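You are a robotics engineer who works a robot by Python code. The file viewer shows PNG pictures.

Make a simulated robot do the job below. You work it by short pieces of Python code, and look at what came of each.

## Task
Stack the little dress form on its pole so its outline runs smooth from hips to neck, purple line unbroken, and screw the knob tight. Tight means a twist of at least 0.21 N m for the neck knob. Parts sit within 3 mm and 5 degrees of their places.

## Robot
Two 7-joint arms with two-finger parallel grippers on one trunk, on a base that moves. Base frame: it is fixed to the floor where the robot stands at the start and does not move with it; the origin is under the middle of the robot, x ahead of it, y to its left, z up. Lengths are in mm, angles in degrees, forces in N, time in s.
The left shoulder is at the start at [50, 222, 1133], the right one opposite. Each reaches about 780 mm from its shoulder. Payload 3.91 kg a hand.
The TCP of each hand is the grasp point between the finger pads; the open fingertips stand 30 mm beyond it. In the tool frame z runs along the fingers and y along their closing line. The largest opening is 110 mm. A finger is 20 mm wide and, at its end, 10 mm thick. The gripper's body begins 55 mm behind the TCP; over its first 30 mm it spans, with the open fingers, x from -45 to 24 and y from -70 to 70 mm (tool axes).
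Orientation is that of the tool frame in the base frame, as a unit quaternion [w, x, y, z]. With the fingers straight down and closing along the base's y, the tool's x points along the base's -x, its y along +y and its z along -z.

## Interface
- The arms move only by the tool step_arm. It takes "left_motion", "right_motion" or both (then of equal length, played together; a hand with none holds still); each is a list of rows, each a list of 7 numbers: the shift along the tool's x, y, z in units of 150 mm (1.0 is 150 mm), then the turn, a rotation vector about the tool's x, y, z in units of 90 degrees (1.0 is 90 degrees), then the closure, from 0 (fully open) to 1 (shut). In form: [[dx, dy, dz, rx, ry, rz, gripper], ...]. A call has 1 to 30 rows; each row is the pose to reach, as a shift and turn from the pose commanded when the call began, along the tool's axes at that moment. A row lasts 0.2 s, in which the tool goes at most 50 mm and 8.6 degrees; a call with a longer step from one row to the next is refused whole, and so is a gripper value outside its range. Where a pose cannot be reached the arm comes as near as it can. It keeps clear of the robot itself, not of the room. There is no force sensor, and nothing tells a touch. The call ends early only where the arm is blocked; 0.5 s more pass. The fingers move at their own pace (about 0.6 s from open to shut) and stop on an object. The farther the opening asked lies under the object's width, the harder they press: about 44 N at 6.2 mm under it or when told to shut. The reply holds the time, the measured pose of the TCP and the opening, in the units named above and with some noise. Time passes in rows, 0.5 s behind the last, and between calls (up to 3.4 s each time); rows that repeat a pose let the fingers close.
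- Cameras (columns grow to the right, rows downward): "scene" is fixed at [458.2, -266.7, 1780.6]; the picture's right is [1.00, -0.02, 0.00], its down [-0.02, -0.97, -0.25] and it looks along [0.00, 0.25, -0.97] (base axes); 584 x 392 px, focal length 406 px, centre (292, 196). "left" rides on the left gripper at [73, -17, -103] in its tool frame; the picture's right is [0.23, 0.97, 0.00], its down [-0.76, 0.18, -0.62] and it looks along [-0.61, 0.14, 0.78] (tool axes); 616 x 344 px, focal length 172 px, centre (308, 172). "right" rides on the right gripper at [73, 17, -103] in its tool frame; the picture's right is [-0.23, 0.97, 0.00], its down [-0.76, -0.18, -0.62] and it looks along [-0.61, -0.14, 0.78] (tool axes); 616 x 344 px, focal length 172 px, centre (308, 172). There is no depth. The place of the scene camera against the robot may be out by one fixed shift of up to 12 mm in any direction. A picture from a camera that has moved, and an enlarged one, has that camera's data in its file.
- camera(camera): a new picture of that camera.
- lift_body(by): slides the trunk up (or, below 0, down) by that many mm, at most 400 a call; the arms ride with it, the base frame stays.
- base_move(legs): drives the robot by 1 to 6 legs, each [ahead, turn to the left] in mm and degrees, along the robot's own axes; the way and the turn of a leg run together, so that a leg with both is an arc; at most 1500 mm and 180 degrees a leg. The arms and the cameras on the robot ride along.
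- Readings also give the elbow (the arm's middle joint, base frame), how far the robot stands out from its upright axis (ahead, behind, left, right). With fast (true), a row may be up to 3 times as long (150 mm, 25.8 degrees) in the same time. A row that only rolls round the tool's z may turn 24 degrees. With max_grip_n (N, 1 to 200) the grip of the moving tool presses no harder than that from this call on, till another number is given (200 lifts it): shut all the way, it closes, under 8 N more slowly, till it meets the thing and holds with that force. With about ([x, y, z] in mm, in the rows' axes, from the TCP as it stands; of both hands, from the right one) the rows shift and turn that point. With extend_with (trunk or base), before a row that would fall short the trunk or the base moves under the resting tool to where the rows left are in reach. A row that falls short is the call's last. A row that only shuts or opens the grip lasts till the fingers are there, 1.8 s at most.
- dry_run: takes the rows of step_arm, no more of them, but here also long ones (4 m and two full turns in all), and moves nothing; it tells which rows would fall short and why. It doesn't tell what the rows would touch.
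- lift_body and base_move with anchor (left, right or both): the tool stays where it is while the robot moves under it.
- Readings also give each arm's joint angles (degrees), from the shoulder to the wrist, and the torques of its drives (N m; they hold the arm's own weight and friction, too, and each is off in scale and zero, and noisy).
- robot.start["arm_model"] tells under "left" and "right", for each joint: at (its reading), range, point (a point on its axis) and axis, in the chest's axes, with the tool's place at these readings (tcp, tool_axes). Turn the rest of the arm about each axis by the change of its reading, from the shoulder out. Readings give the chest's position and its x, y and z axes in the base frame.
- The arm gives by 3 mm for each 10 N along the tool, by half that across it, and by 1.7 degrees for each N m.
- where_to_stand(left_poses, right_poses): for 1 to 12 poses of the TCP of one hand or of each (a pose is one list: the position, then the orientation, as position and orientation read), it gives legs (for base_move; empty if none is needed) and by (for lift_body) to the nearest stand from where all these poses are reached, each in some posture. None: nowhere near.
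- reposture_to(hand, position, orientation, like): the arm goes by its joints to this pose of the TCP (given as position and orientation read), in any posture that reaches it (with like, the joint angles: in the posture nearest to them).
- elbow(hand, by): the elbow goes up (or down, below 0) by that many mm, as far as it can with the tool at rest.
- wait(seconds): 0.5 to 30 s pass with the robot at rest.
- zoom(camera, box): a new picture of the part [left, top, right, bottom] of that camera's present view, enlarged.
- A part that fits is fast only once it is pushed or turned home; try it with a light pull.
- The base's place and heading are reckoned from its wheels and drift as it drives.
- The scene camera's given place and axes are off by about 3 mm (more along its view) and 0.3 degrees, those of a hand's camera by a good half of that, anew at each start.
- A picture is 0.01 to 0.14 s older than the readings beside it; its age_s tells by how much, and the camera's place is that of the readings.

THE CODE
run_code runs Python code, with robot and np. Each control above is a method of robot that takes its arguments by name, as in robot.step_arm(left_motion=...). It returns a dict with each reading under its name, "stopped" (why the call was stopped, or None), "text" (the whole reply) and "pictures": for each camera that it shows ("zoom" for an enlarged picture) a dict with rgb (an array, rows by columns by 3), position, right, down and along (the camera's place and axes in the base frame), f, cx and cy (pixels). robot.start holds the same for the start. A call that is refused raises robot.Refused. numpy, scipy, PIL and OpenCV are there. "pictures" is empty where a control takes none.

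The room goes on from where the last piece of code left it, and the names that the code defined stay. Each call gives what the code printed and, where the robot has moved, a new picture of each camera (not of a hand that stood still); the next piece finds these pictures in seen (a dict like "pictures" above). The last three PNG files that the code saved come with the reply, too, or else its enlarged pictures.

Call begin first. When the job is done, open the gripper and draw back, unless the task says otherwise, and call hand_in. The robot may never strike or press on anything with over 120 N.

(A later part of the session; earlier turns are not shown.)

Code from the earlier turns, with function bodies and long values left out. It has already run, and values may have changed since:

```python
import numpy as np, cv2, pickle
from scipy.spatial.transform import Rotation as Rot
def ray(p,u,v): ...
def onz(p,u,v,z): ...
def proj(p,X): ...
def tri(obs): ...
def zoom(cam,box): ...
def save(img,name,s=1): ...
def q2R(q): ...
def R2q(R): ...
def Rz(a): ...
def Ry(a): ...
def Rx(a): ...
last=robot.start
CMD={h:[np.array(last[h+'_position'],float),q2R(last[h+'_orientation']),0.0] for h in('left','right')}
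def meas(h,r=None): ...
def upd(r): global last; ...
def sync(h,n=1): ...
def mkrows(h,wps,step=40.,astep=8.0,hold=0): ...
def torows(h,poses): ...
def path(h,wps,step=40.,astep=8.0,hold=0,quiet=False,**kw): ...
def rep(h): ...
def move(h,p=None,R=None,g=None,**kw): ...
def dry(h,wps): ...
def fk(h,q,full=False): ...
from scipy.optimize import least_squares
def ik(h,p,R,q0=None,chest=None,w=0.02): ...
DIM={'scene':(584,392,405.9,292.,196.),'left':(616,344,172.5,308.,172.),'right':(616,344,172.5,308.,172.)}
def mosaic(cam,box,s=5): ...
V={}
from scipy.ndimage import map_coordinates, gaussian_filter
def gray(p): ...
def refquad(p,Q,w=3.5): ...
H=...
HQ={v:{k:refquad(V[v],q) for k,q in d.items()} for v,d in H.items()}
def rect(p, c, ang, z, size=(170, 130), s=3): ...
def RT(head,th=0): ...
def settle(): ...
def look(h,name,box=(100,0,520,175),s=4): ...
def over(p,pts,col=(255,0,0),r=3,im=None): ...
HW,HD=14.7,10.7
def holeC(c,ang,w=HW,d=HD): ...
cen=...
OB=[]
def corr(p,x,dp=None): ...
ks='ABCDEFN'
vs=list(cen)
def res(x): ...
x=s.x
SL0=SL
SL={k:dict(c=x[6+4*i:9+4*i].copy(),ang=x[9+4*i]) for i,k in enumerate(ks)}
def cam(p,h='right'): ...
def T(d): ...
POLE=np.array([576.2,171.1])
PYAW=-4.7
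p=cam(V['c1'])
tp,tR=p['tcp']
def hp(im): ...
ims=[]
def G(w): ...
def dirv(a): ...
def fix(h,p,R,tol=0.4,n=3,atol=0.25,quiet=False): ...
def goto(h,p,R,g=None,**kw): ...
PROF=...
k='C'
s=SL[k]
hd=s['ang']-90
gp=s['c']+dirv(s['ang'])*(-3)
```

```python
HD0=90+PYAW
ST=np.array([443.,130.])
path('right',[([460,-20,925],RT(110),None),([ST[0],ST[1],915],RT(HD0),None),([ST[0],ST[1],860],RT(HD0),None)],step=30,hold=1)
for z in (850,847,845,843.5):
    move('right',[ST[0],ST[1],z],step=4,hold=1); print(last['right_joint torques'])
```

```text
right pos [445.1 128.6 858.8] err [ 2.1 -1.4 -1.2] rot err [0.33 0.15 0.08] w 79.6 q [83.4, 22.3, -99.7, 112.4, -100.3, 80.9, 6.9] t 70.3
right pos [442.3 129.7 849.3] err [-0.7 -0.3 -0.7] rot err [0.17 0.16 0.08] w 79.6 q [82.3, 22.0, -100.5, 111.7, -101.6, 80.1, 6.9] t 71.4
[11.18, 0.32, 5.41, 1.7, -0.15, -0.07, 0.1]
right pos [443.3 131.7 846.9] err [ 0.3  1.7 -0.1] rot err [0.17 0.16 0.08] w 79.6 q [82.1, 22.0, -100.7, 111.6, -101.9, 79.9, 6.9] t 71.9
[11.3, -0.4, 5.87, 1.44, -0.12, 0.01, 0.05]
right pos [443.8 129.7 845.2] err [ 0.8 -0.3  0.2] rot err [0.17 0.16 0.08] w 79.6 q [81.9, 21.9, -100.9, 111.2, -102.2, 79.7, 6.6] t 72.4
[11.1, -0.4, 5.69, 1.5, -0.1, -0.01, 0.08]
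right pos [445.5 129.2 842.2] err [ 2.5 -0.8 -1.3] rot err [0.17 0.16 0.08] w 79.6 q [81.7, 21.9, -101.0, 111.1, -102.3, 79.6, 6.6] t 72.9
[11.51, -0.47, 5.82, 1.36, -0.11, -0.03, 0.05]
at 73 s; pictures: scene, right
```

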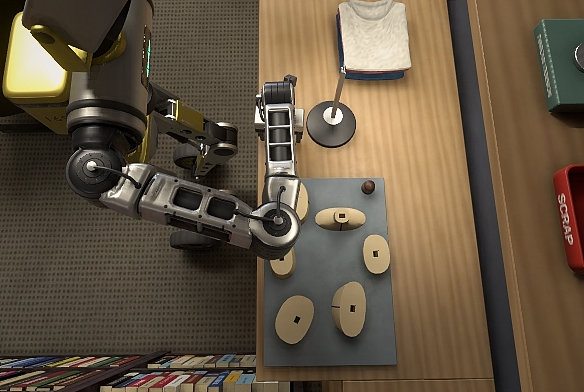

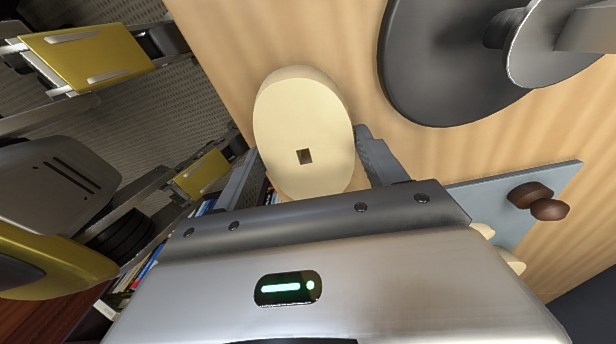

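```python
print(last['pictures'].keys())
Rs=[];ts=[]
def Bof(p):
    B=np.stack([p['right'],p['down'],p['along']],1); U,_,Wt=np.linalg.svd(B); return U@Wt
for n in ['r1','r2','r3','r4','b1','b2','c1','c2','c3','c4','c5','c6','p1','p2','p3','p4']:
    p=V[n]; tp,tR=p['tcp']; Rs.append(tR.T@Bof(p)); ts.append(tR.T@(p['position']-tp))
Rm=Rot.from_matrix(np.array(Rs)).mean().as_matrix(); print(np.round(Rm,4).tolist(),np.mean(ts,0),np.std(ts,0))
print(np.std([np.degrees(Rot.from_matrix(Rm.T@R).as_rotvec()) for R in Rs],0))
MOUNT={'right':(Rm,np.array([73.,17.1,-103.]))}
Lm=np.diag([1,-1,1.])@Rm@np.diag([-1,1,1.]); MOUNT['left']=(Lm,np.array([73.,-17.1,-103.])); print(Lm)
def tcp_of(p,h='right'):
    R=Bof(p)@MOUNT[h][0].T; return np.array(p['position'])-R@MOUNT[h][1],R
for n in ['c1','c2','c3','c4','c5','c6','p1','p2','p3','p4']:
    print(n,tcp_of(V[n])[0]-V[n]['cmd'][0],V[n]['tcp'][0]-V[n]['cmd'][0])
for i in range(3):
    r=robot.camera(camera='right'); print(tcp_of(r['pictures']['right'])[0],r.get('right_position'))
print(CMD['right'][0])
```

```text
dict_keys([])
[[-0.2275, -0.7617, -0.6067], [0.9738, -0.1784, -0.1412], [-0.0007, -0.6229, 0.7823]] [  72.7    16.99 -103.47] [0.68 0.71 0.96]
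[0.1  0.05 0.09]
[[ 0.23 -0.76 -0.61]
 [ 0.97  0.18  0.14]
 [ 0.   -0.62  0.78]]
c1 [0.26 0.55 0.11] [-0.7  0.9 -0.4]
c2 [-0.09 -0.4   1.65] [ 0.2  0.3 -0.1]
c3 [ 0.42 -1.95 -0.1 ] [-0.4 -1.6  0.2]
c4 [-0.95 -1.2  -2.2 ] [-1.   0.1 -1.2]
c5 [-0.95  0.16  0.89] [-0.7  0.3 -0.5]
c6 [0.14 1.5  0.54] [-0.3  1.6  0.3]
p1 [1.03 0.98 0.96] [1.8 0.1 1.4]
p2 [0.76 0.74 1.65] [0.3 1.3 0.6]
p3 [ 0.22 -1.69 -0.71] [ 1.8  0.1 -2.2]
p4 [-1.21  0.35 -2.27] [-0.2  0.  -1.2]
[444.36 129.18 843.63] None
[444.36 129.18 843.63] None
[444.36 129.18 843.63] None
[443.  130.  843.5]
at 73 s; pictures: none, as the robot has not moved
```

```python
def res2(x,sp):
    out=[]
    S_=x[6:34].reshape(7,4); D_=x[36:].reshape(-1,6)
    for v,k,Q in OB:
        s=S_[ks.index(k)]
        out.append(((proj(corr(V[v],x[:6],D_[vs.index(v)]),holeC(s[:3],s[3],x[34],x[35]))-Q)/0.3).ravel())
    out.append((D_/[.1,.1,.1,sp,sp,sp]).ravel()); out.append(x[:6]/[.2,.2,.2,1.5,1.5,2])
    return np.concatenate(out)
for sp in (0.1,0.4,1.0):
    s=least_squares(res2,x,args=(sp,)); y=s.x
    print(sp,'cost',s.cost,'he',y[:6],'z',y[6:34].reshape(7,4)[:,2]); print(y[36:].reshape(-1,6))
def fkw(h,r=None):
    r=r or last; p,R=fk(h,r[h+'_joint angles']); return p,R
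print(fkw('right')[0]+last['chest position'],last['chest position'])
```

```text
0.1 cost 99.29107610900434 he [ 0.2   0.05 -0.05  0.14 -0.59 -3.21] z [836.37 836.02 836.31 836.46 843.67 836.52 850.46]
[[ 0.04 -0.27 -0.11  0.07  0.01  0.13]
 [ 0.17 -0.12  0.03 -0.01  0.04 -0.14]
 [-0.01  0.05  0.03 -0.01 -0.02  0.03]
 [ 0.09 -0.04  0.07  0.01 -0.07  0.23]
 [ 0.09 -0.15 -0.03 -0.03  0.03 -0.18]
 [ 0.08  0.02  0.05 -0.03  0.02 -0.07]]
0.4 cost 79.88675929014556 he [ 0.13  0.05 -0.01 -0.   -0.88 -3.02] z [836.43 836.29 836.41 836.44 844.14 836.53 850.34]
[[ 0.01 -0.08 -0.1   0.51 -0.09  0.32]
 [ 0.05 -0.06  0.05  0.05  0.34 -0.52]
 [-0.03  0.07 -0.   -0.19 -0.3   0.18]
 [ 0.04  0.01  0.07 -0.07 -0.    0.6 ]
 [ 0.   -0.06  0.    0.08  0.06 -0.53]
 [-0.    0.05  0.05 -0.38 -0.   -0.05]]
1.0 cost 73.26048527360567 he [ 0.1   0.05  0.02 -0.01 -1.23 -2.05] z [836.39 836.32 836.37 836.32 844.17 836.42 850.2 ]
[[-0.   -0.   -0.1   0.65 -0.19  0.33]
 [ 0.   -0.03  0.04  0.22  0.57 -0.72]
 [-0.01  0.01 -0.04 -0.41 -0.73  0.31]
 [-0.    0.01  0.06 -0.09  0.4   0.81]
 [ 0.   -0.01  0.01  0.29  0.05 -0.69]
 [-0.02  0.02  0.04 -0.67 -0.1  -0.05]]
[443.56 124.46 843.5 ] [99.7, 155.9, 1133.5]
at 73 s; pictures: none, as the robot has not moved
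```

```python
for z in (842,840.5,839):
    move('right',[ST[0],ST[1],z],step=4,hold=1); print(last['right_joint torques'])
    if last['right_joint torques'][0]<10.2: break
```

```text
right pos [442.6 130.4 841.4] err [-0.4  0.4 -0.6] rot err [0.33 0.15 0.08] w 79.6 q [81.5, 21.9, -101.1, 111.3, -102.6, 79.5, 6.9] t 73.5
[11.11, -0.8, 5.58, 1.76, 0.02, 0.05, 0.13]
right pos [442.4 130.9 841. ] err [-0.6  0.9  0.5] rot err [-0.17 -0.16 -0.08] w 79.6 q [81.5, 21.5, -101.3, 111.1, -102.9, 79.7, 7.2] t 74.0
[10.07, -0.65, 5.0, 1.69, -0.16, -0.36, 0.08]
at 74 s; pictures: scene
```

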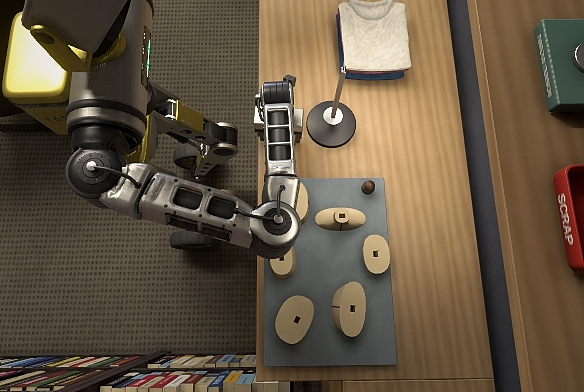

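```python
TH=48
move('right',g=G(96),hold=3)
move('right',[ST[0],ST[1],900],step=15)
move('right',[ST[0],ST[1]-40,885],RT(HD0,TH),hold=1); 
V['sC']=mosaic('right',[200,20,440,215],5); save(V['sC'],'a.png')
```

```text
right pos [444.5 130.7 840. ] err [ 1.5  0.7 -0.5] rot err [-0.16  0.17 -0.08] w 95.4 q [81.4, 21.5, -101.2, 110.7, -102.4, 79.6, 6.8] t 75.1
right pos [442.8 131.3 900.6] err [-0.2  1.3  0.6] rot err [-0.16  0.17 -0.08] w 95.4 q [87.2, 22.4, -95.5, 114.0, -94.8, 85.1, 7.6] t 76.3
right pos [443.   91.  884.9] err [ 0.   1.  -0.1] rot err [ 0.13  0.06 -0.24] w 95.4 q [64.7, 59.0, -88.4, 125.3, -91.4, 36.2, -28.3] t 78.1
at 78 s; pictures: scene, right, a.png
```

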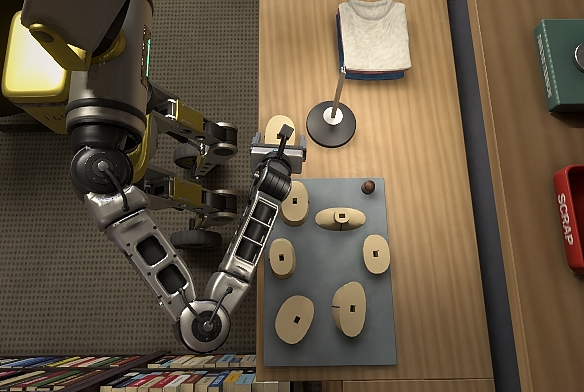

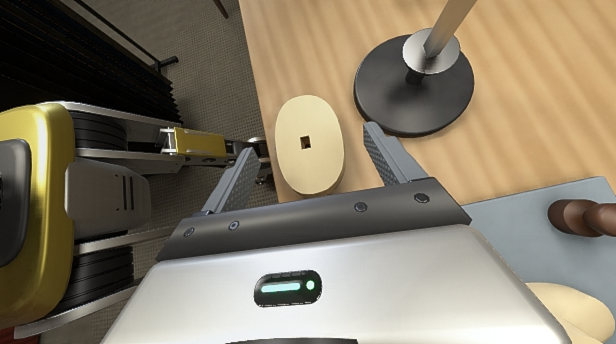

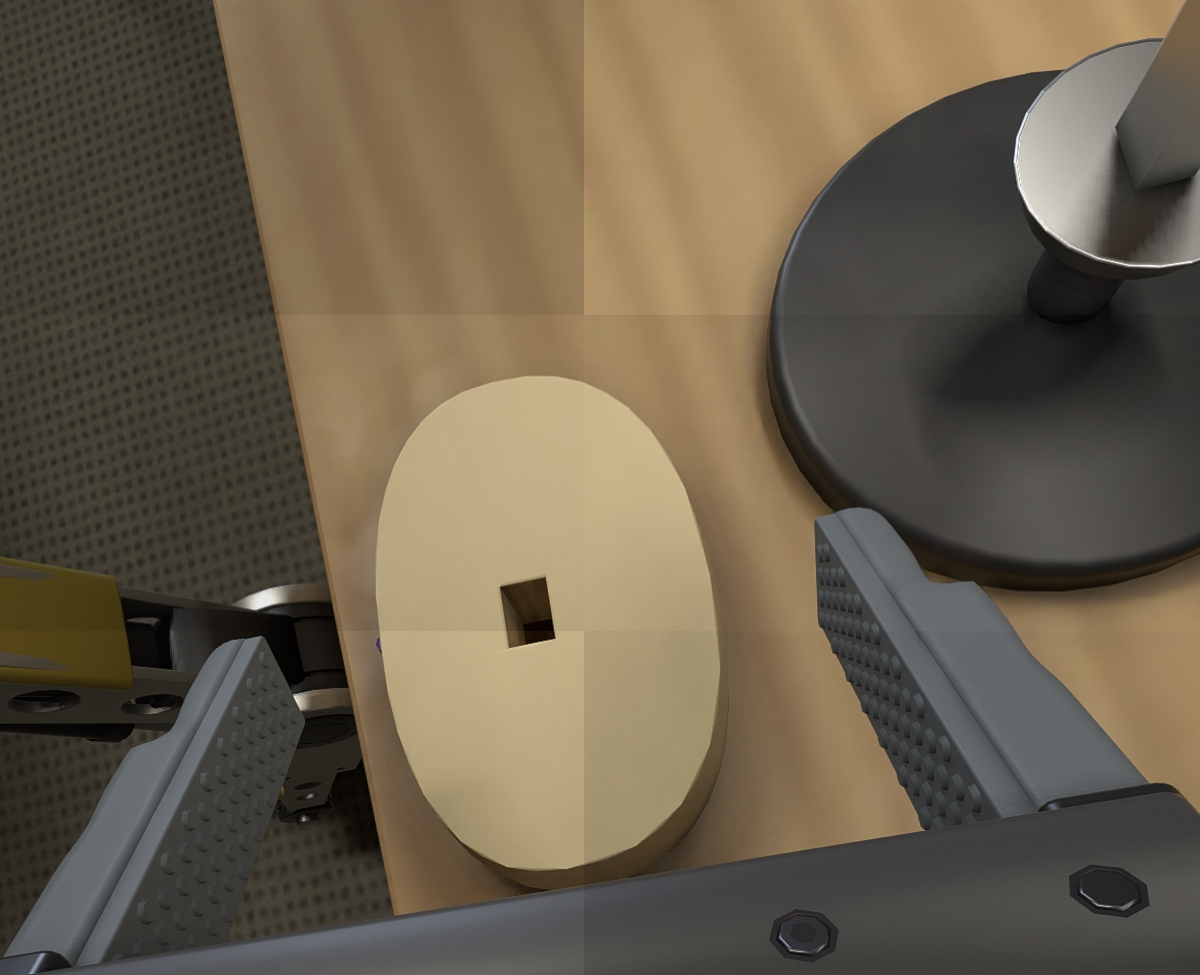

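```python
def mosaic(cam_,box,s=5):
    W,H,f0,cx0,cy0=DIM[cam_]
    l,t,r_,b=[float(x) for x in box]
    l=max(l,0);t=max(t,0);r_=min(r_,W);b=min(b,H)
    tw,th=W/s,H/s
    out=np.zeros((int((b-t)*s),int((r_-l)*s),3),np.float32); have=np.zeros(out.shape[:2],bool)
    P=None
    nx=max(1,int(np.ceil((r_-l-tw)/(tw-4)))+1); ny=max(1,int(np.ceil((b-t-th)/(th-4)))+1)
    for y in (np.linspace(t,b-th,ny) if ny>1 else [t]):
        for x in (np.linspace(l,r_-tw,nx) if nx>1 else [l]):
            x=min(max(x,0),W-tw);y=min(max(y,0),H-th)
            z=zoom(cam_,[x,y,x+tw,y+th])
            if P is None:
                P={k:(np.array(v,float) if k in('position','right','down','along') else v) for k,v in z.items() if k!='rgb'}
                P['f']=f0*s;P['cx']=(cx0-l)*s;P['cy']=(cy0-t)*s
            k=P['f']/z['f']
            M=np.array([[k,0,P['cx']-k*z['cx']+0.5*k-0.5],[0,k,P['cy']-k*z['cy']+0.5*k-0.5]])
            w=cv2.warpAffine(z['rgb'],M,(out.shape[1],out.shape[0]),flags=cv2.INTER_LINEAR,borderMode=cv2.BORDER_REPLICATE).astype(np.float32)
            m=cv2.warpAffine(np.full(z['rgb'].shape[:2],255,np.uint8),M,(out.shape[1],out.shape[0]),flags=cv2.INTER_NEAREST)>0
            ov=m&have
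            if ov.sum()>200: w*=np.median((out[ov].mean(1)+2)/(w[ov].mean(1)+2))
            out[m]=w[m]; have|=m
    P['rgb']=np.clip(out,0,255).astype(np.uint8)
    if cam_!='scene':
        P['tcp']=meas(cam_); P['cmd']=(CMD[cam_][0].copy(),CMD[cam_][1].copy()); P['q']=list(last[cam_+'_joint angles'])
    return P
WID=dict(C=57.5,A=48.5,B=38.5,D=44.5,E=52.5,F=59,N=16.8)
PHI=np.radians(np.arange(0,360,4)+2.)
def sup(k,e=2.45):
    bf,bb=PROF[k][1]; c,s_=np.cos(PHI),np.sin(PHI); b=np.where(c>0,bf,bb)
    return (np.abs(c/b)**e+np.abs(s_/WID[k])**e)**(-1/e)
def pts_of(r): return np.stack([r*np.cos(PHI),r*np.sin(PHI),0*r],1)   # slice frame: x to the purple side, z up, origin top centre of hole
def smooth(p):
    if 'sm' not in p: p['sm']=gaussian_filter(p['rgb'].astype(np.float32),(0.7,0.7,0))
    return p['sm']
def edges(p,uv,n,w):
    im=smooth(p); d=np.arange(-w,w+.01,.25); P=uv[:,None,:]+d[None,:,None]*n[:,None,:]
    v=np.stack([map_coordinates(im[...,c],[P[...,1]-.5,P[...,0]-.5],order=1,mode='nearest') for c in range(3)],-1)
    g=np.linalg.norm(np.gradient(v,axis=1),axis=2)*4
    g2=g*np.exp(-0.5*(d/(w*0.9))**2); k=np.argmax(g2,1); o=[]
    for i,kk in enumerate(k):
        lo,hi=max(kk-4,0),min(kk+5,len(d)); ww=g[i,lo:hi]**2; o.append(d[lo:hi]@ww/(ww.sum()+1e-9))
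    ok=(g[np.arange(len(k)),k]>2.5)&(uv[:,0]>w)&(uv[:,1]>w)&(uv[:,0]<im.shape[1]-w)&(uv[:,1]<im.shape[0]-w)
    return np.array(o),ok
def normals(uv):
    t=np.roll(uv,-1,0)-np.roll(uv,1,0); t/=np.linalg.norm(t,axis=1)[:,None]; return np.stack([t[:,1],-t[:,0]],1)
OUT={}
for k in 'ABCDEFN':
    r0=sup(k); 
    for it,w in enumerate((7,3.5)):
        rs=[]
        for v in ['r1','r2','r3','r4','c1','c2','c4','c5','c6']:
            if k not in (H[v] if v[0]=='r' else cen[v]): continue
            p=cam(V[v]); s=SL[k]; ang=s['ang'] if v[0]=='c' else SL0[k]['ang']
            Q=HQ[v][k] if v[0]=='r' else [q for vv,kk,q in OB if vv==v and kk==k][0]
            c=np.mean([onz(p,*q,850.5 if k=='N' else 836.6) for q in Q],0)
            X=c+pts_of(r0)@Rz(ang).T; uv=proj(p,X); n=normals(uv); o,ok=edges(p,uv,n,w)
            Y=np.array([onz(p,*q,c[2]) for q in uv+o[:,None]*n]); r=np.linalg.norm((Y-c)[:,:2],axis=1); r[~ok]=np.nan; rs+= [r,r[::-1]]
        r1=np.nanmedian(rs,0); r0=np.where(np.isnan(r1),r0,r1)
    OUT[k]=r0; print(k,'front %.1f back %.1f side %.1f'%(r0[0],r0[45],r0[22]),'mad %.2f'%np.nanmedian(np.abs(np.array(rs)-r0)))
def holepts():
    t=np.linspace(-.35,.35,6); P=[];N=[]
    for sx in (1,-1):
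        P+=[[sx*HD/2,a*HW,0] for a in t]; N+=[[0,1,0]]*6
        P+=[[a*HD,sx*HW/2,0] for a in t]; N+=[[1,0,0]]*6
    return np.array(P),np.array(N,float)
HW,HD=14.76,10.74
def fitpose(p,k,c,R,free=(0,1,2,3,4,5),ws=(14,8,4,3),show=None):
    O=pts_of(OUT[k]); Tn=np.roll(O,-1,0)-np.roll(O,1,0); Tn/=np.linalg.norm(Tn,axis=1)[:,None]
    hp_,ht=holepts(); M=np.vstack([O,hp_]); Tn=np.vstack([Tn,ht]); free=list(free); c=np.array(c,float)
    for w in ws:
        uv=proj(p,c+M@R.T); t=proj(p,c+(M+Tn*.5)@R.T)-uv; t/=np.linalg.norm(t,axis=1)[:,None]; n=np.stack([t[:,1],-t[:,0]],1)
        o,ok=edges(p,uv,n,w); E=uv+o[:,None]*n
        def pose(y):
            x=np.zeros(6);x[free]=y; return c+x[:3],Rot.from_rotvec(np.radians(x[3:])).as_matrix()@R
        def f(y):
            c1,R1=pose(y); return ((proj(p,c1+M@R1.T)-E)*n).sum(1)[ok]
        s=least_squares(f,np.zeros(len(free)),loss='cauchy',f_scale=max(w/6,.6)); c,R=pose(s.x)
    e=f(np.zeros(len(free))); e=((proj(p,c+M@R.T)-E)*n).sum(1)[ok]
    ang=np.degrees(np.arctan2(R[1,0],R[0,0]))
    print(k,'top centre',c,'ang %.2f'%ang,'axis lean x,y deg',np.degrees(R[:2,2]),'inl %d/%d'%((np.abs(e)<1).sum(),len(M)),'med %.2f'%np.median(np.abs(e)))
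    if show: save(over(p,c+M@R.T,r=2),show)
    return c,R
p=cam(V['sC'])
c0=onz(p,528,613,830)
c,R=fitpose(p,'C',c0,Rz(175.3),free=(0,1,2,5),show='a.png')
c,R=fitpose(p,'C',c,R)
```

```text
A front 31.0 back 33.0 side 48.7 mad 0.08
B front 27.0 back 25.1 side 39.0 mad 0.10
C front 34.9 back 41.0 side 58.0 mad 0.09
D front 32.7 back 28.0 side 44.7 mad 0.08
E front 44.8 back 31.2 side 53.0 mad 0.12
F front 29.2 back 29.1 side 59.9 mad 0.13
N front 16.0 back 16.0 side 17.0 mad 0.04
C top centre [439.84 130.58 827.96] ang 174.96 axis lean x,y deg [0. 0.] inl 109/114 med 0.21
C top centre [439.78 130.58 827.82] ang 174.95 axis lean x,y deg [-0.33 -0.25] inl 109/114 med 0.14
at 78 s; pictures: a.png
```

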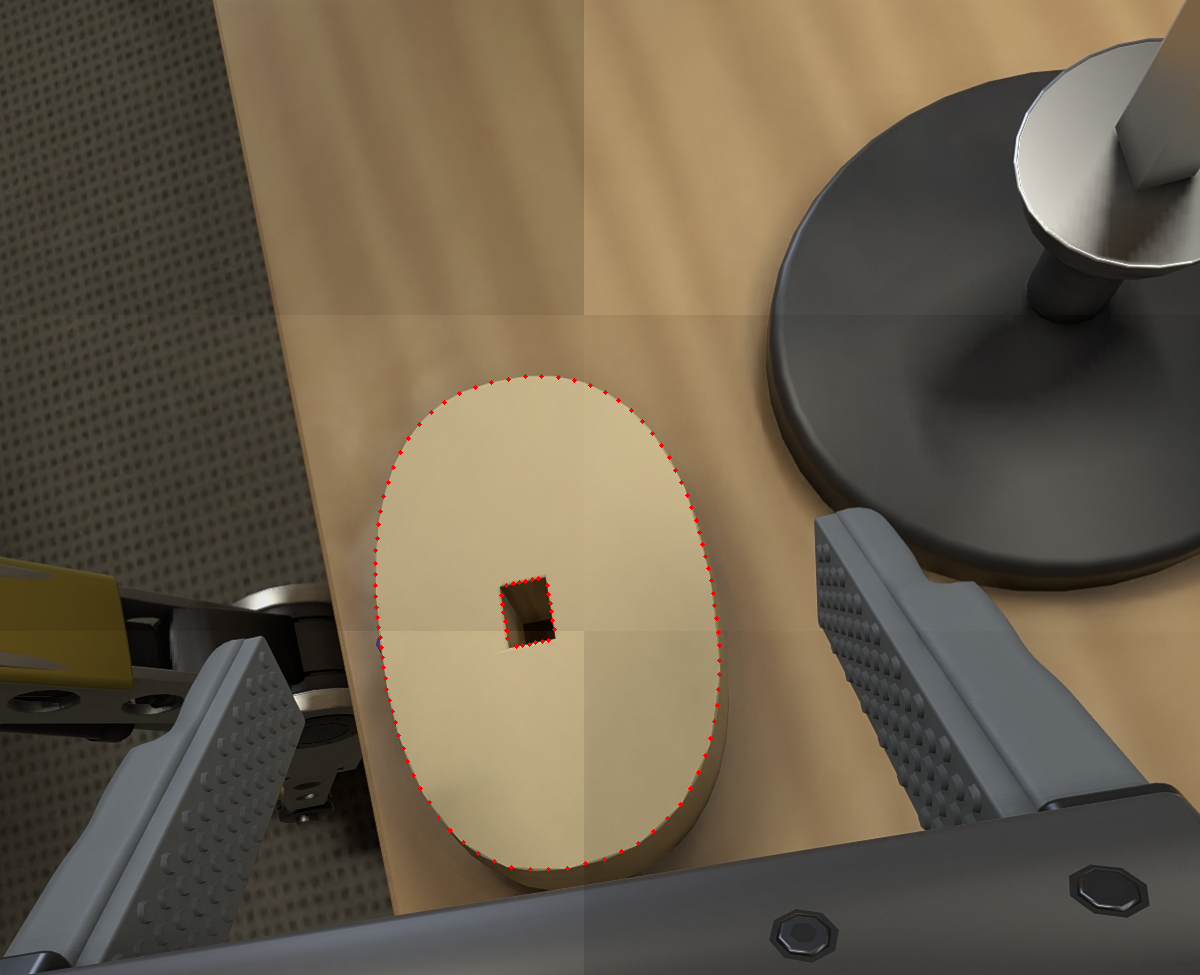

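```python
TAB=801.0; THK=28.
def widest(k):
    b,t=PROF[k]; return b if sum(b)>sum(t) else t
def tilt_pose(k,c,ang,clear=4.):
    f,b=widest(k); hd=ang-90
    p=np.array([c[0],c[1],TAB+clear+27.5])+dirv(ang)*(f-b)/2-dirv(hd)*15
    return p,RT(hd,TH),f+b
def inhand(k,c,R,show='a.png',box=(215,40,420,215)):
    P=mosaic('right',box,5); p=cam(P); tp,tR=tcp_of(P)
    c1,R1=fitpose(p,k,tp+tR@c,tR@R,show=show)
    ct,Rt=tR.T@(c1-tp),tR.T@R1
    print('  in hand',ct,'moved',tR@(ct-c),'turned',np.degrees(Rot.from_matrix(tR@Rt@R.T@tR.T).as_rotvec()))
    V['last']=P
    return ct,Rt,c1,R1
def tilt_grasp(k,c,ang,clear=4.,force=35):
    p,R,w=tilt_pose(k,c,ang,clear)
    path('right',[(p+[0,0,40],R,G(w+14))],quiet=True)
    move('right',p+[0,0,8],step=10,quiet=True); move('right',p,step=4,hold=1)
    ct,Rt=R.T@(np.array([c[0],c[1],TAB+THK])-p),R.T@Rz(ang)
    ct,Rt,c1,R1=inhand(k,ct,Rt)
    move('right',g=1.0,hold=6,max_grip_n=force)
    ct,Rt,c1,R1=inhand(k,ct,Rt)
    move('right',CMD['right'][0]+[0,0,30],step=8,hold=2)
    return inhand(k,ct,Rt)
ct,Rt,c1,R1=tilt_grasp('C',c,174.96)
```

```text
right pos [443.5 117.3 831.8] err [ 2.05  1.93 -0.7 ] rot err [ 0.12  0.05 -0.26] w 93.8 q [60.6, 52.1, -93.3, 119.8, -101.3, 30.6, -23.9] t 81.2
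C top centre [440.06 130.5  828.18] ang 174.98 axis lean x,y deg [-0.15 -0.14] inl 93/114 med 0.16
  in hand [ 6.84 -2.32 13.59] moved [ 0.65 -0.38 -0.52] turned [-0.02 -0.3   0.15]
right pos [443.5 117.3 831.7] err [ 2.05  1.93 -0.8 ] rot err [ 0.16  0.01 -0.19] w 80.2 q [60.6, 52.1, -93.3, 119.8, -101.3, 30.6, -23.9] t 83.2
C top centre [439.61 130.49 828.27] ang 175.04 axis lean x,y deg [ 0.   -0.22] inl 92/114 med 0.14
  in hand [ 6.98 -2.71 13.44] moved [-0.39  0.02  0.21] turned [0.09 0.18 0.04]
right pos [443.5 116.6 861.3] err [ 2.05  1.23 -1.2 ] rot err [ 0.2   0.12 -0.23] w 80.2 q [63.4, 53.3, -91.1, 123.1, -99.8, 33.8, -21.3] t 84.5
C top centre [441.87 130.63 858.  ] ang 174.98 axis lean x,y deg [ 0.13 -0.11] inl 92/114 med 0.16
  in hand [ 7.01 -2.7  13.38] moved [ 0.01 -0.03  0.06] turned [-0.03  0.04  0.01]
at 85 s; pictures: scene, right, a.png
```

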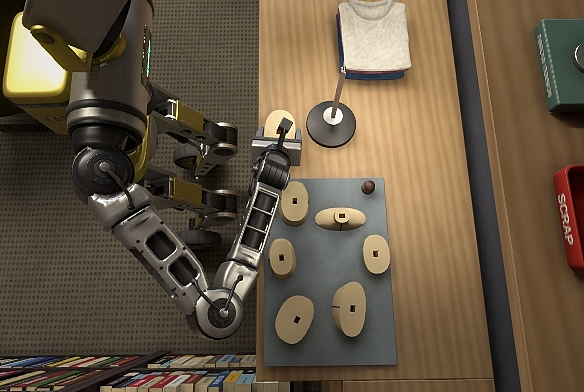

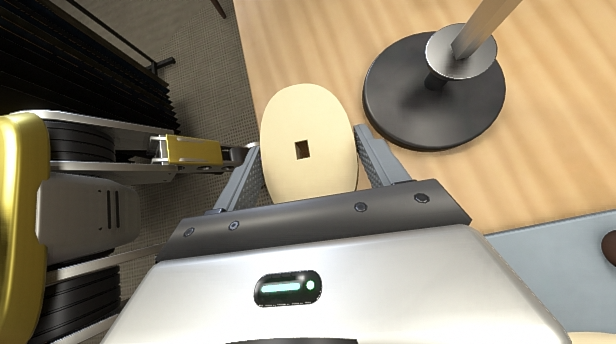

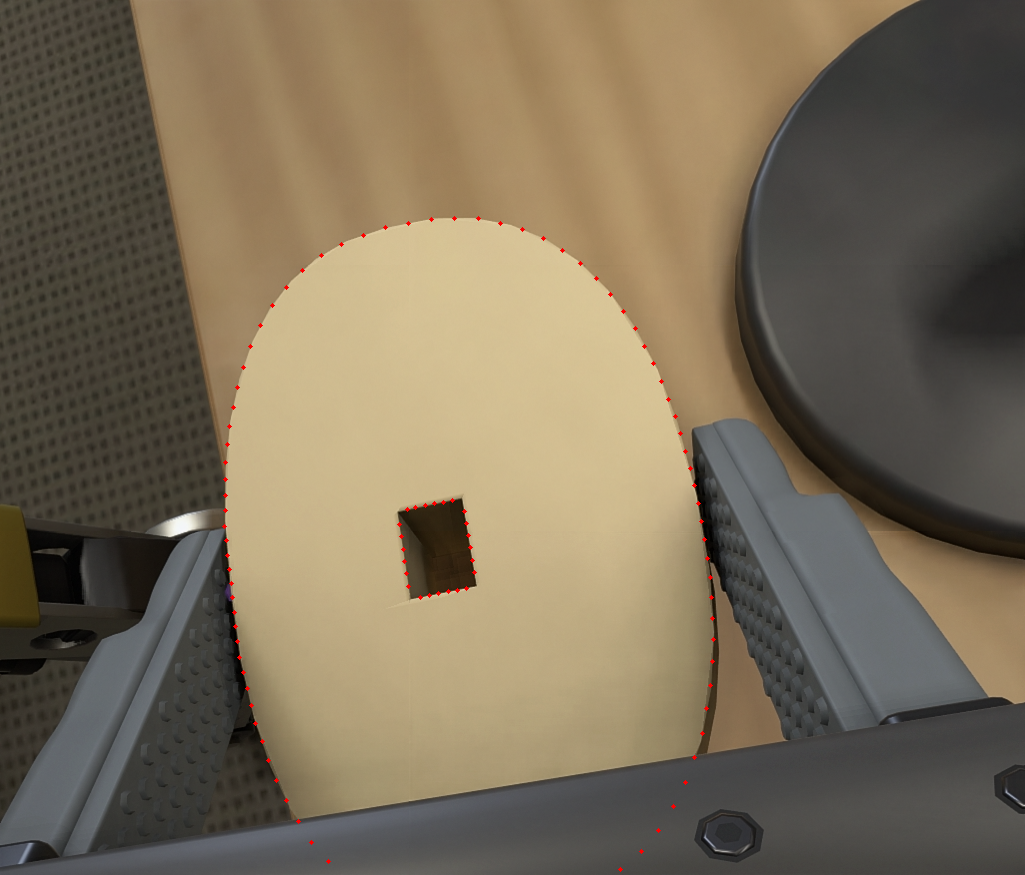

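```python
LP=np.r_[POLE,1025]-200*dirv(-60)
wp=[([470,440,1130],RT(-120,0),0),([470,420,1100],RT(-60,45),0),(LP,RT(-60,90),0)]
print(dry('left',wp))
q=None
for p,R,_ in wp:
    q,e=ik('left',p,R,q); print(np.round(q),e)
```

```text
every row is in reach
[ 133.   60. -106.  108.  -63.  104.  -73.] 0.012056837524108608
[ 130.   88. -109.  123.  -58.   66.  -26.] 0.013436657808343317
[  99.   88. -124.  129.   31.   26. -140.] 0.10331748376576808
at 85 s; pictures: scene
```

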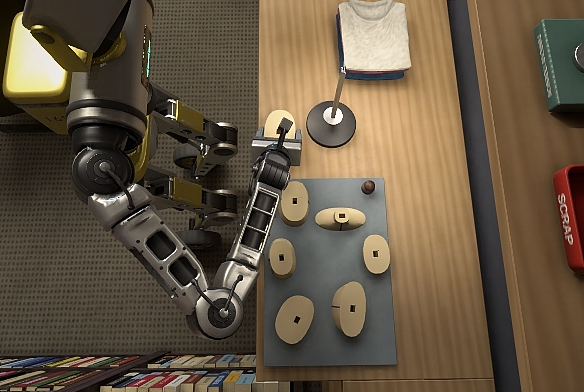

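```python
path('left',wp,hold=1); print(last['left_elbow'],last['stands out'])
RS=Rz(180+PYAW)
def tcp_for(ct,Rt,top,Rs=None):
    R=(RS if Rs is None else Rs)@Rt.T; return np.array(top,float)-R@ct,R
TIP=1080.6
p,R=tcp_for(ct,Rt,[POLE[0],POLE[1],TIP+THK+15])
path('right',[([445,115,p[2]+10],R,None),(p+[0,0,10],R,None),(p,R,None)],step=35,hold=2)
ct,Rt,c1,R1=inhand('C',ct,Rt)
def lview(name='b.png',zc=1075,hw=50,up=45,dn=45,s=6):
    P0=robot.camera(camera='left')['pictures']['left']; u,v=proj(P0,[POLE[0],POLE[1],zc])
    P=mosaic('left',[u-hw,v-up,u+hw,v+dn],s); V['lv']=P
    if name: save(P,name)
    return P
lview(hw=70,dn=70)
```

```text
left pos [ 477.9  347.  1024. ] err [ 1.7   2.69 -1.  ] rot err [-0.05 -0.25  0.16] w 109.9 q [114.4, 87.9, -139.6, 128.6, 31.5, 26.6, -140.6] t 90.4
[172.2, 676.2, 1129.2] [452.0, 293.0, 583.0, 508.0]
right pos [ 578.5  157.2 1125.3] err [ 0.85  0.91 -2.05] rot err [ 0.06  0.1  -0.07] w 80.2 q [93.4, 33.2, -71.8, 91.6, -66.4, 66.1, -25.4] t 93.4
C top centre [ 575.62  172.2  1122.75] ang 175.21 axis lean x,y deg [0.16 0.07] inl 89/114 med 0.18
  in hand [ 7.04 -2.68 13.35] moved [ 0.03 -0.01  0.04] turned [-0.02 -0.05 -0.02]
at 93 s; pictures: scene, right, left, a.png, b.png
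```

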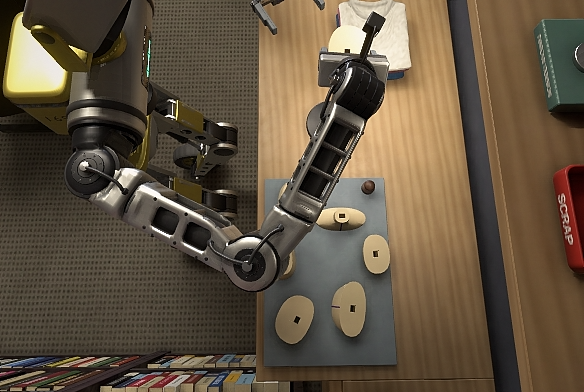

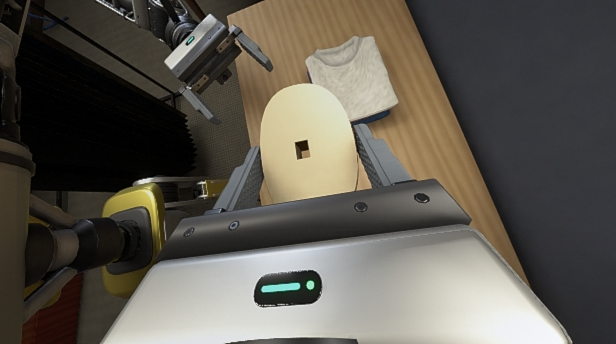

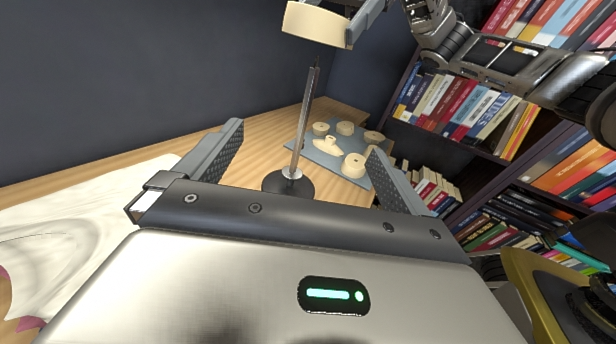

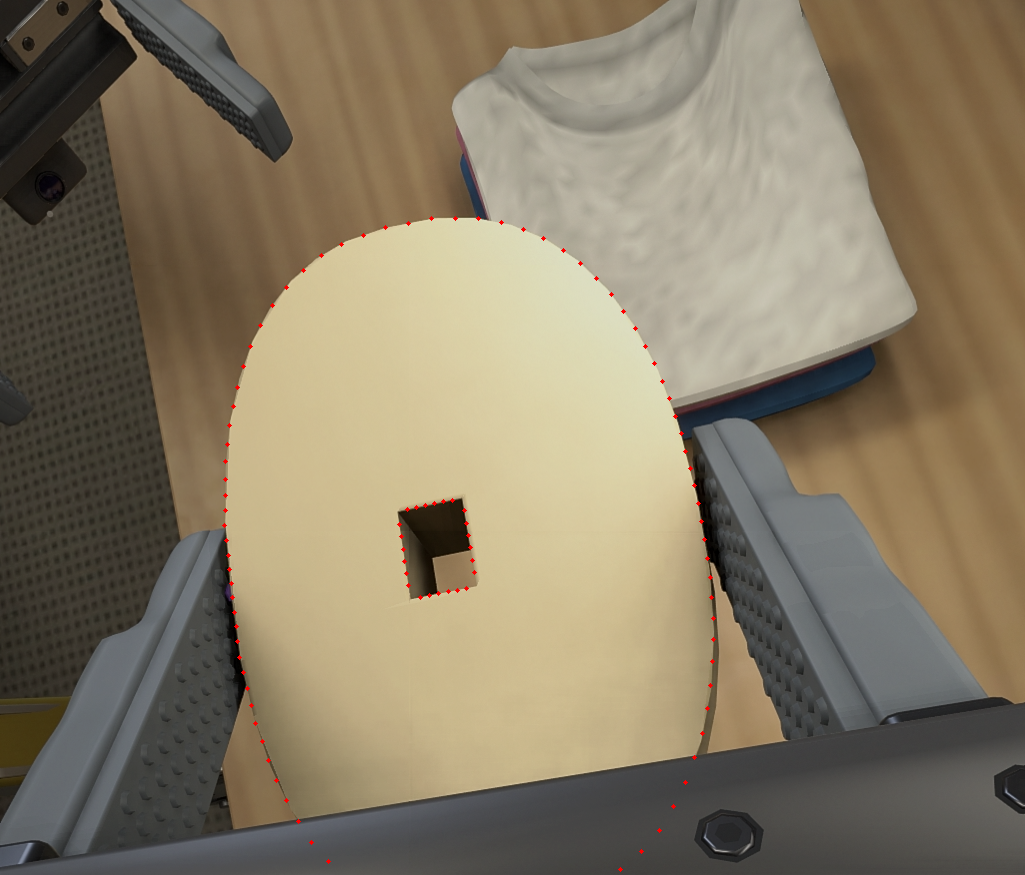

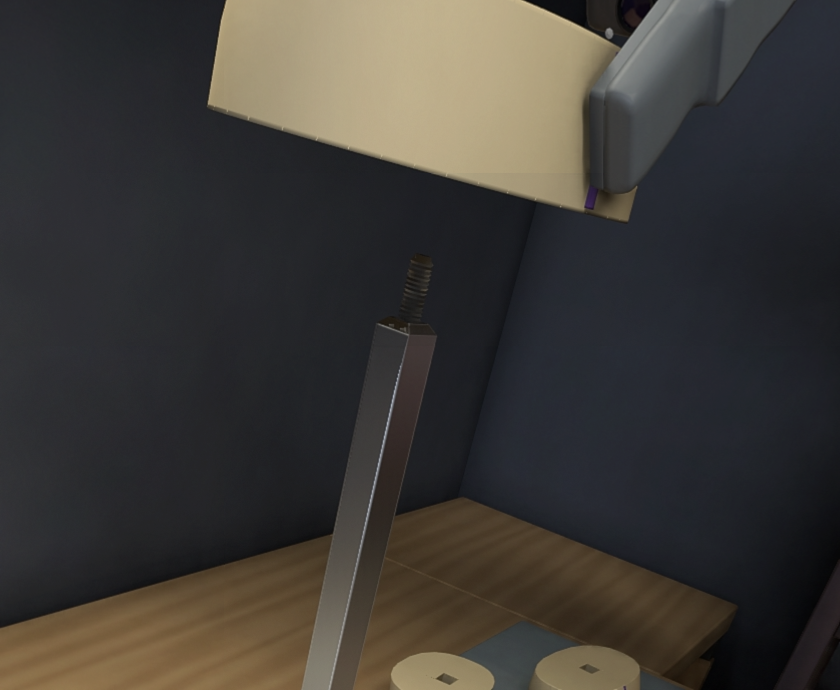

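```python
def holeview(ct,Rt,name='a.png',depth=None):
    P=mosaic('right',[252,121,354.6,178.3],6); p=cam(P); tp,tR=tcp_of(P); c=tp+tR@ct; R=tR@Rt
    u,v=proj(p,c); u0,v0=int(u)-100,int(v)-100; K=4
    im=cv2.resize(P['rgb'][v0:v0+200,u0:u0+200],None,fx=K,fy=K,interpolation=cv2.INTER_CUBIC)
    im=(255*(im/255.)**0.6).astype(np.uint8)
    Q=dict(p);Q['f']=p['f']*K;Q['cx']=(p['cx']-u0)*K;Q['cy']=(p['cy']-v0)*K;Q['rgb']=im
    d=c[2]-TIP if depth is None else depth
    a=np.linspace(0,2*np.pi,16,endpoint=False)
    im=over(Q,c+np.stack([2.1*np.cos(a),2.1*np.sin(a),-d+0*a],1)@R.T,(0,255,0),2)
    H4=holeC(np.zeros(3),0,HW,HD)
    im=over(Q,c+H4@R.T,(255,0,0),3,im); im=over(Q,c+(H4-[0,0,THK])@R.T,(0,0,255),3,im)
    save(im,name); print('slice top',c,'stud depth',d); V['hv']=Q; V['hvc']=(c,R)
    return Q
move('right',CMD['right'][0]+[0.3,-0.6,-23],step=4,hold=2); print(last['right_joint torques'])
holeview(ct,Rt); lview()
```

```text
right pos [ 577.9  157.2 1104.9] err [-0.05  1.51  0.55] rot err [ 0.06  0.25 -0.01] w 80.2 q [90.9, 34.0, -72.7, 92.9, -67.8, 64.1, -26.3] t 95.1
[12.84, 0.73, 6.66, 0.69, 0.21, -0.78, 0.01]
slice top [ 576.22  170.92 1100.26] stud depth 19.656103802859434
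at 95 s; pictures: scene, right, a.png, b.png
```

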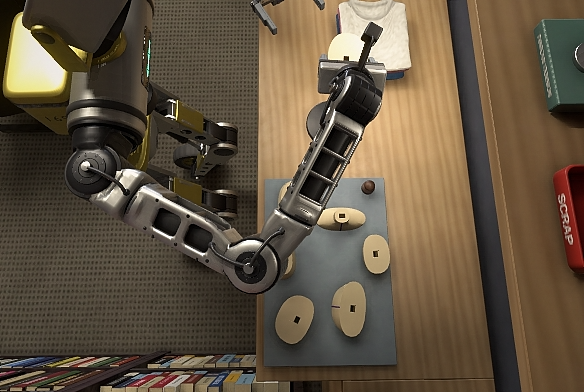

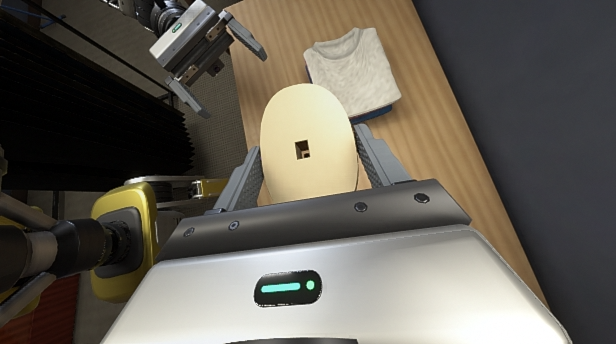

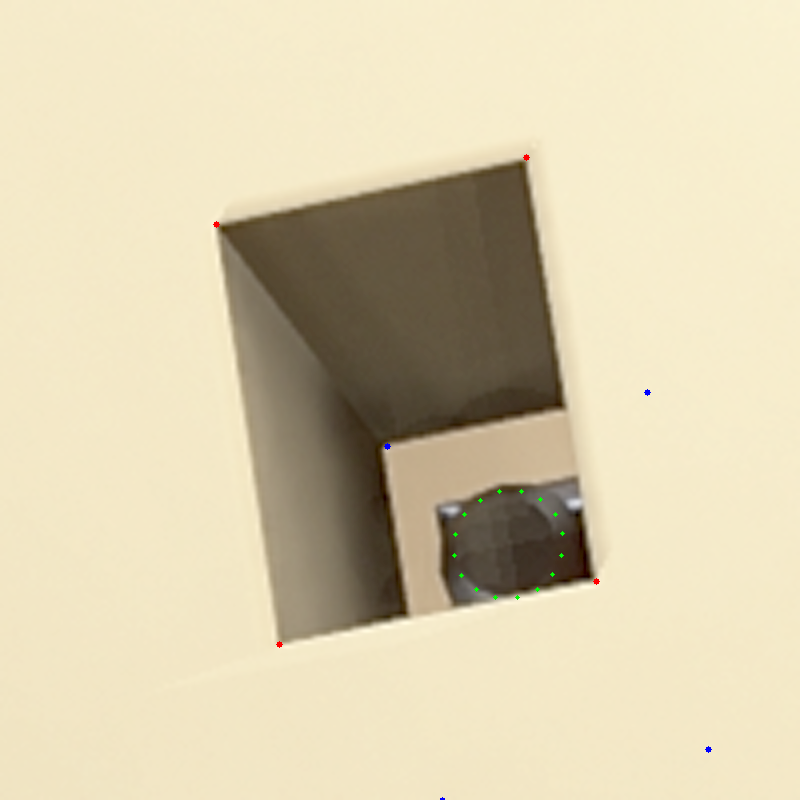

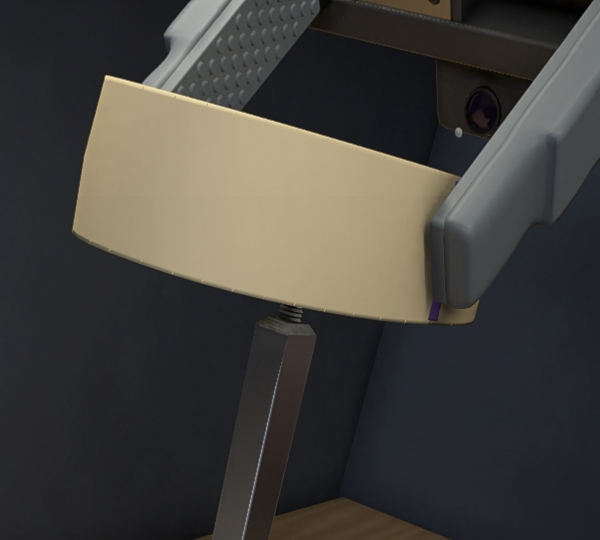

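```python
def camtcp(h='right'): return tcp_of(robot.camera(camera=h)['pictures'][h],h)
def down(dz,step=4,dxy=(0,0)):
    move('right',CMD['right'][0]+[dxy[0],dxy[1],-dz],step=step,hold=1,quiet=True)
    tp,tR=camtcp(); top=tp+tR@ct; tm=meas('right')[0]+tR@ct; tc=CMD['right'][0]+CMD['right'][1]@ct
    print('top cam',top,'read',tm,'cmd',tc,'lean',np.degrees((tR@Rt)[:2,2]),'tq',last['right_joint torques'])
    return (top[2]+tm[2])/2-tc[2]
for dz in (8,8,15,20):
    if down(dz)>2.5: break
ct,Rt,c1,R1=inhand('C',ct,Rt); lview(zc=1050)
```

```text
top cam [ 577.51  170.14 1092.66] read [ 577.09  171.7  1092.69] cmd [ 576.53  170.49 1092.64] lean [0.18 0.05] tq [12.94, 0.62, 6.84, 0.77, 0.33, -0.72, 0.02]
top cam [ 576.59  171.48 1084.15] read [ 577.27  171.62 1084.45] cmd [ 576.53  170.49 1084.64] lean [ 0.16 -0.2 ] tq [12.87, 1.32, 6.35, 0.66, 0.03, -0.39, 0.04]
top cam [ 576.88  170.79 1069.67] read [ 576.28  172.6  1069.59] cmd [ 576.53  170.49 1069.64] lean [0.13 0.02] tq [13.23, 0.62, 6.86, 0.73, 0.35, -0.72, 0.04]
top cam [ 577.29  171.32 1050.17] read [ 577.7   170.91 1049.23] cmd [ 576.53  170.49 1049.64] lean [ 0.11 -0.12] tq [12.5, 1.95, 6.37, 0.56, 0.05, -0.19, 0.03]
C top centre [ 577.33  171.37 1050.01] ang 175.23 axis lean x,y deg [ 0.19 -0.25] inl 81/114 med 0.22
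  in hand [ 6.95 -2.64 13.49] moved [ 0.04  0.04 -0.16] turned [0.13 0.08 0.09]
at 99 s; pictures: scene, right, left, a.png, b.png
```

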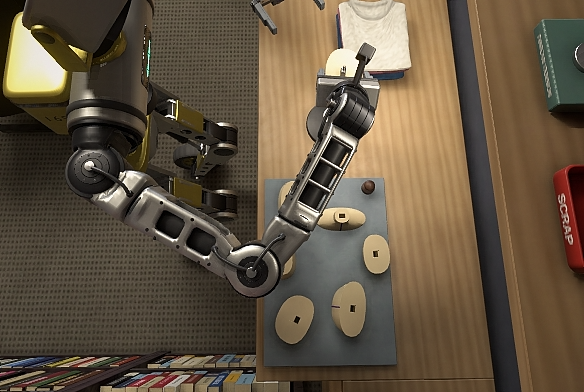

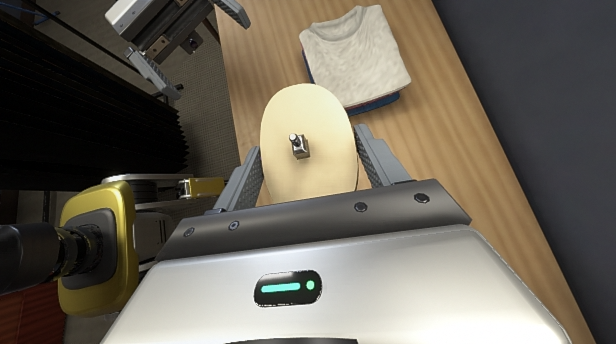

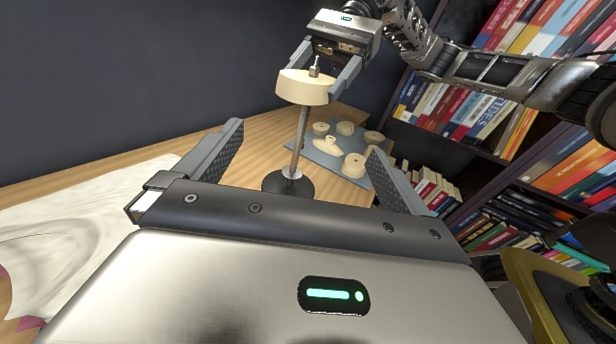

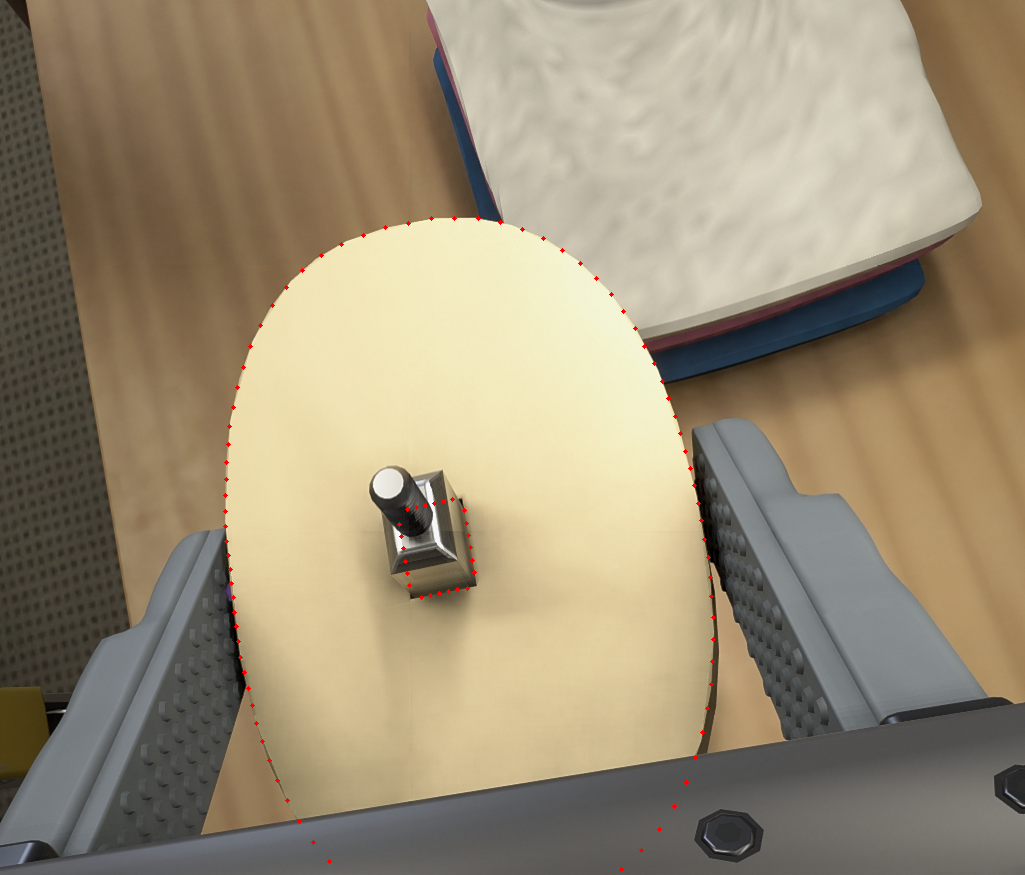

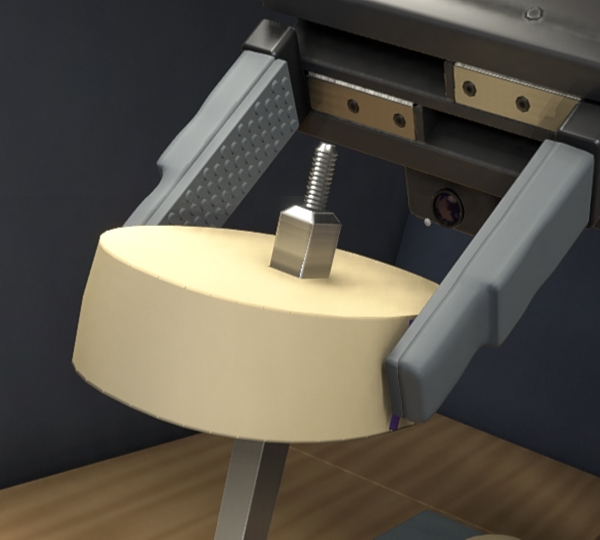

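```python
for dz in (30,30,30,30,30):
    if down(dz,step=6)>2.5: break
P=mosaic('left',[230,20,430,210],4); save(P,'b.png')
```

```text
top cam [ 576.11  171.22 1018.62] read [ 576.01  172.24 1018.03] cmd [ 576.57  170.54 1019.48] lean [ 0.25 -0.11] tq [13.88, 0.18, 6.95, 1.03, 0.34, -0.53, 0.05]
top cam [576.35 171.29 989.1 ] read [576.45 171.56 989.47] cmd [576.57 170.54 989.48] lean [ 0.13 -0.26] tq [12.48, 1.44, 6.29, 0.65, 0.23, -0.21, 0.04]
top cam [576.66 171.5  959.57] read [577.42 171.76 959.59] cmd [576.57 170.54 959.48] lean [ 0.19 -0.32] tq [12.57, 1.73, 6.73, 0.43, -0.08, -0.33, 0.05]
top cam [576.97 170.68 930.12] read [577.87 171.55 929.77] cmd [576.57 170.54 929.48] lean [ 0.21 -0.25] tq [12.78, 1.91, 6.23, 0.84, -0.14, -0.48, 0.09]
top cam [577.19 170.55 899.91] read [577.11 171.95 899.97] cmd [576.57 170.54 899.48] lean [ 0.17 -0.26] tq [12.26, 1.42, 6.02, 1.45, 0.1, -0.21, 0.03]
at 106 s; pictures: scene, right, b.png
```

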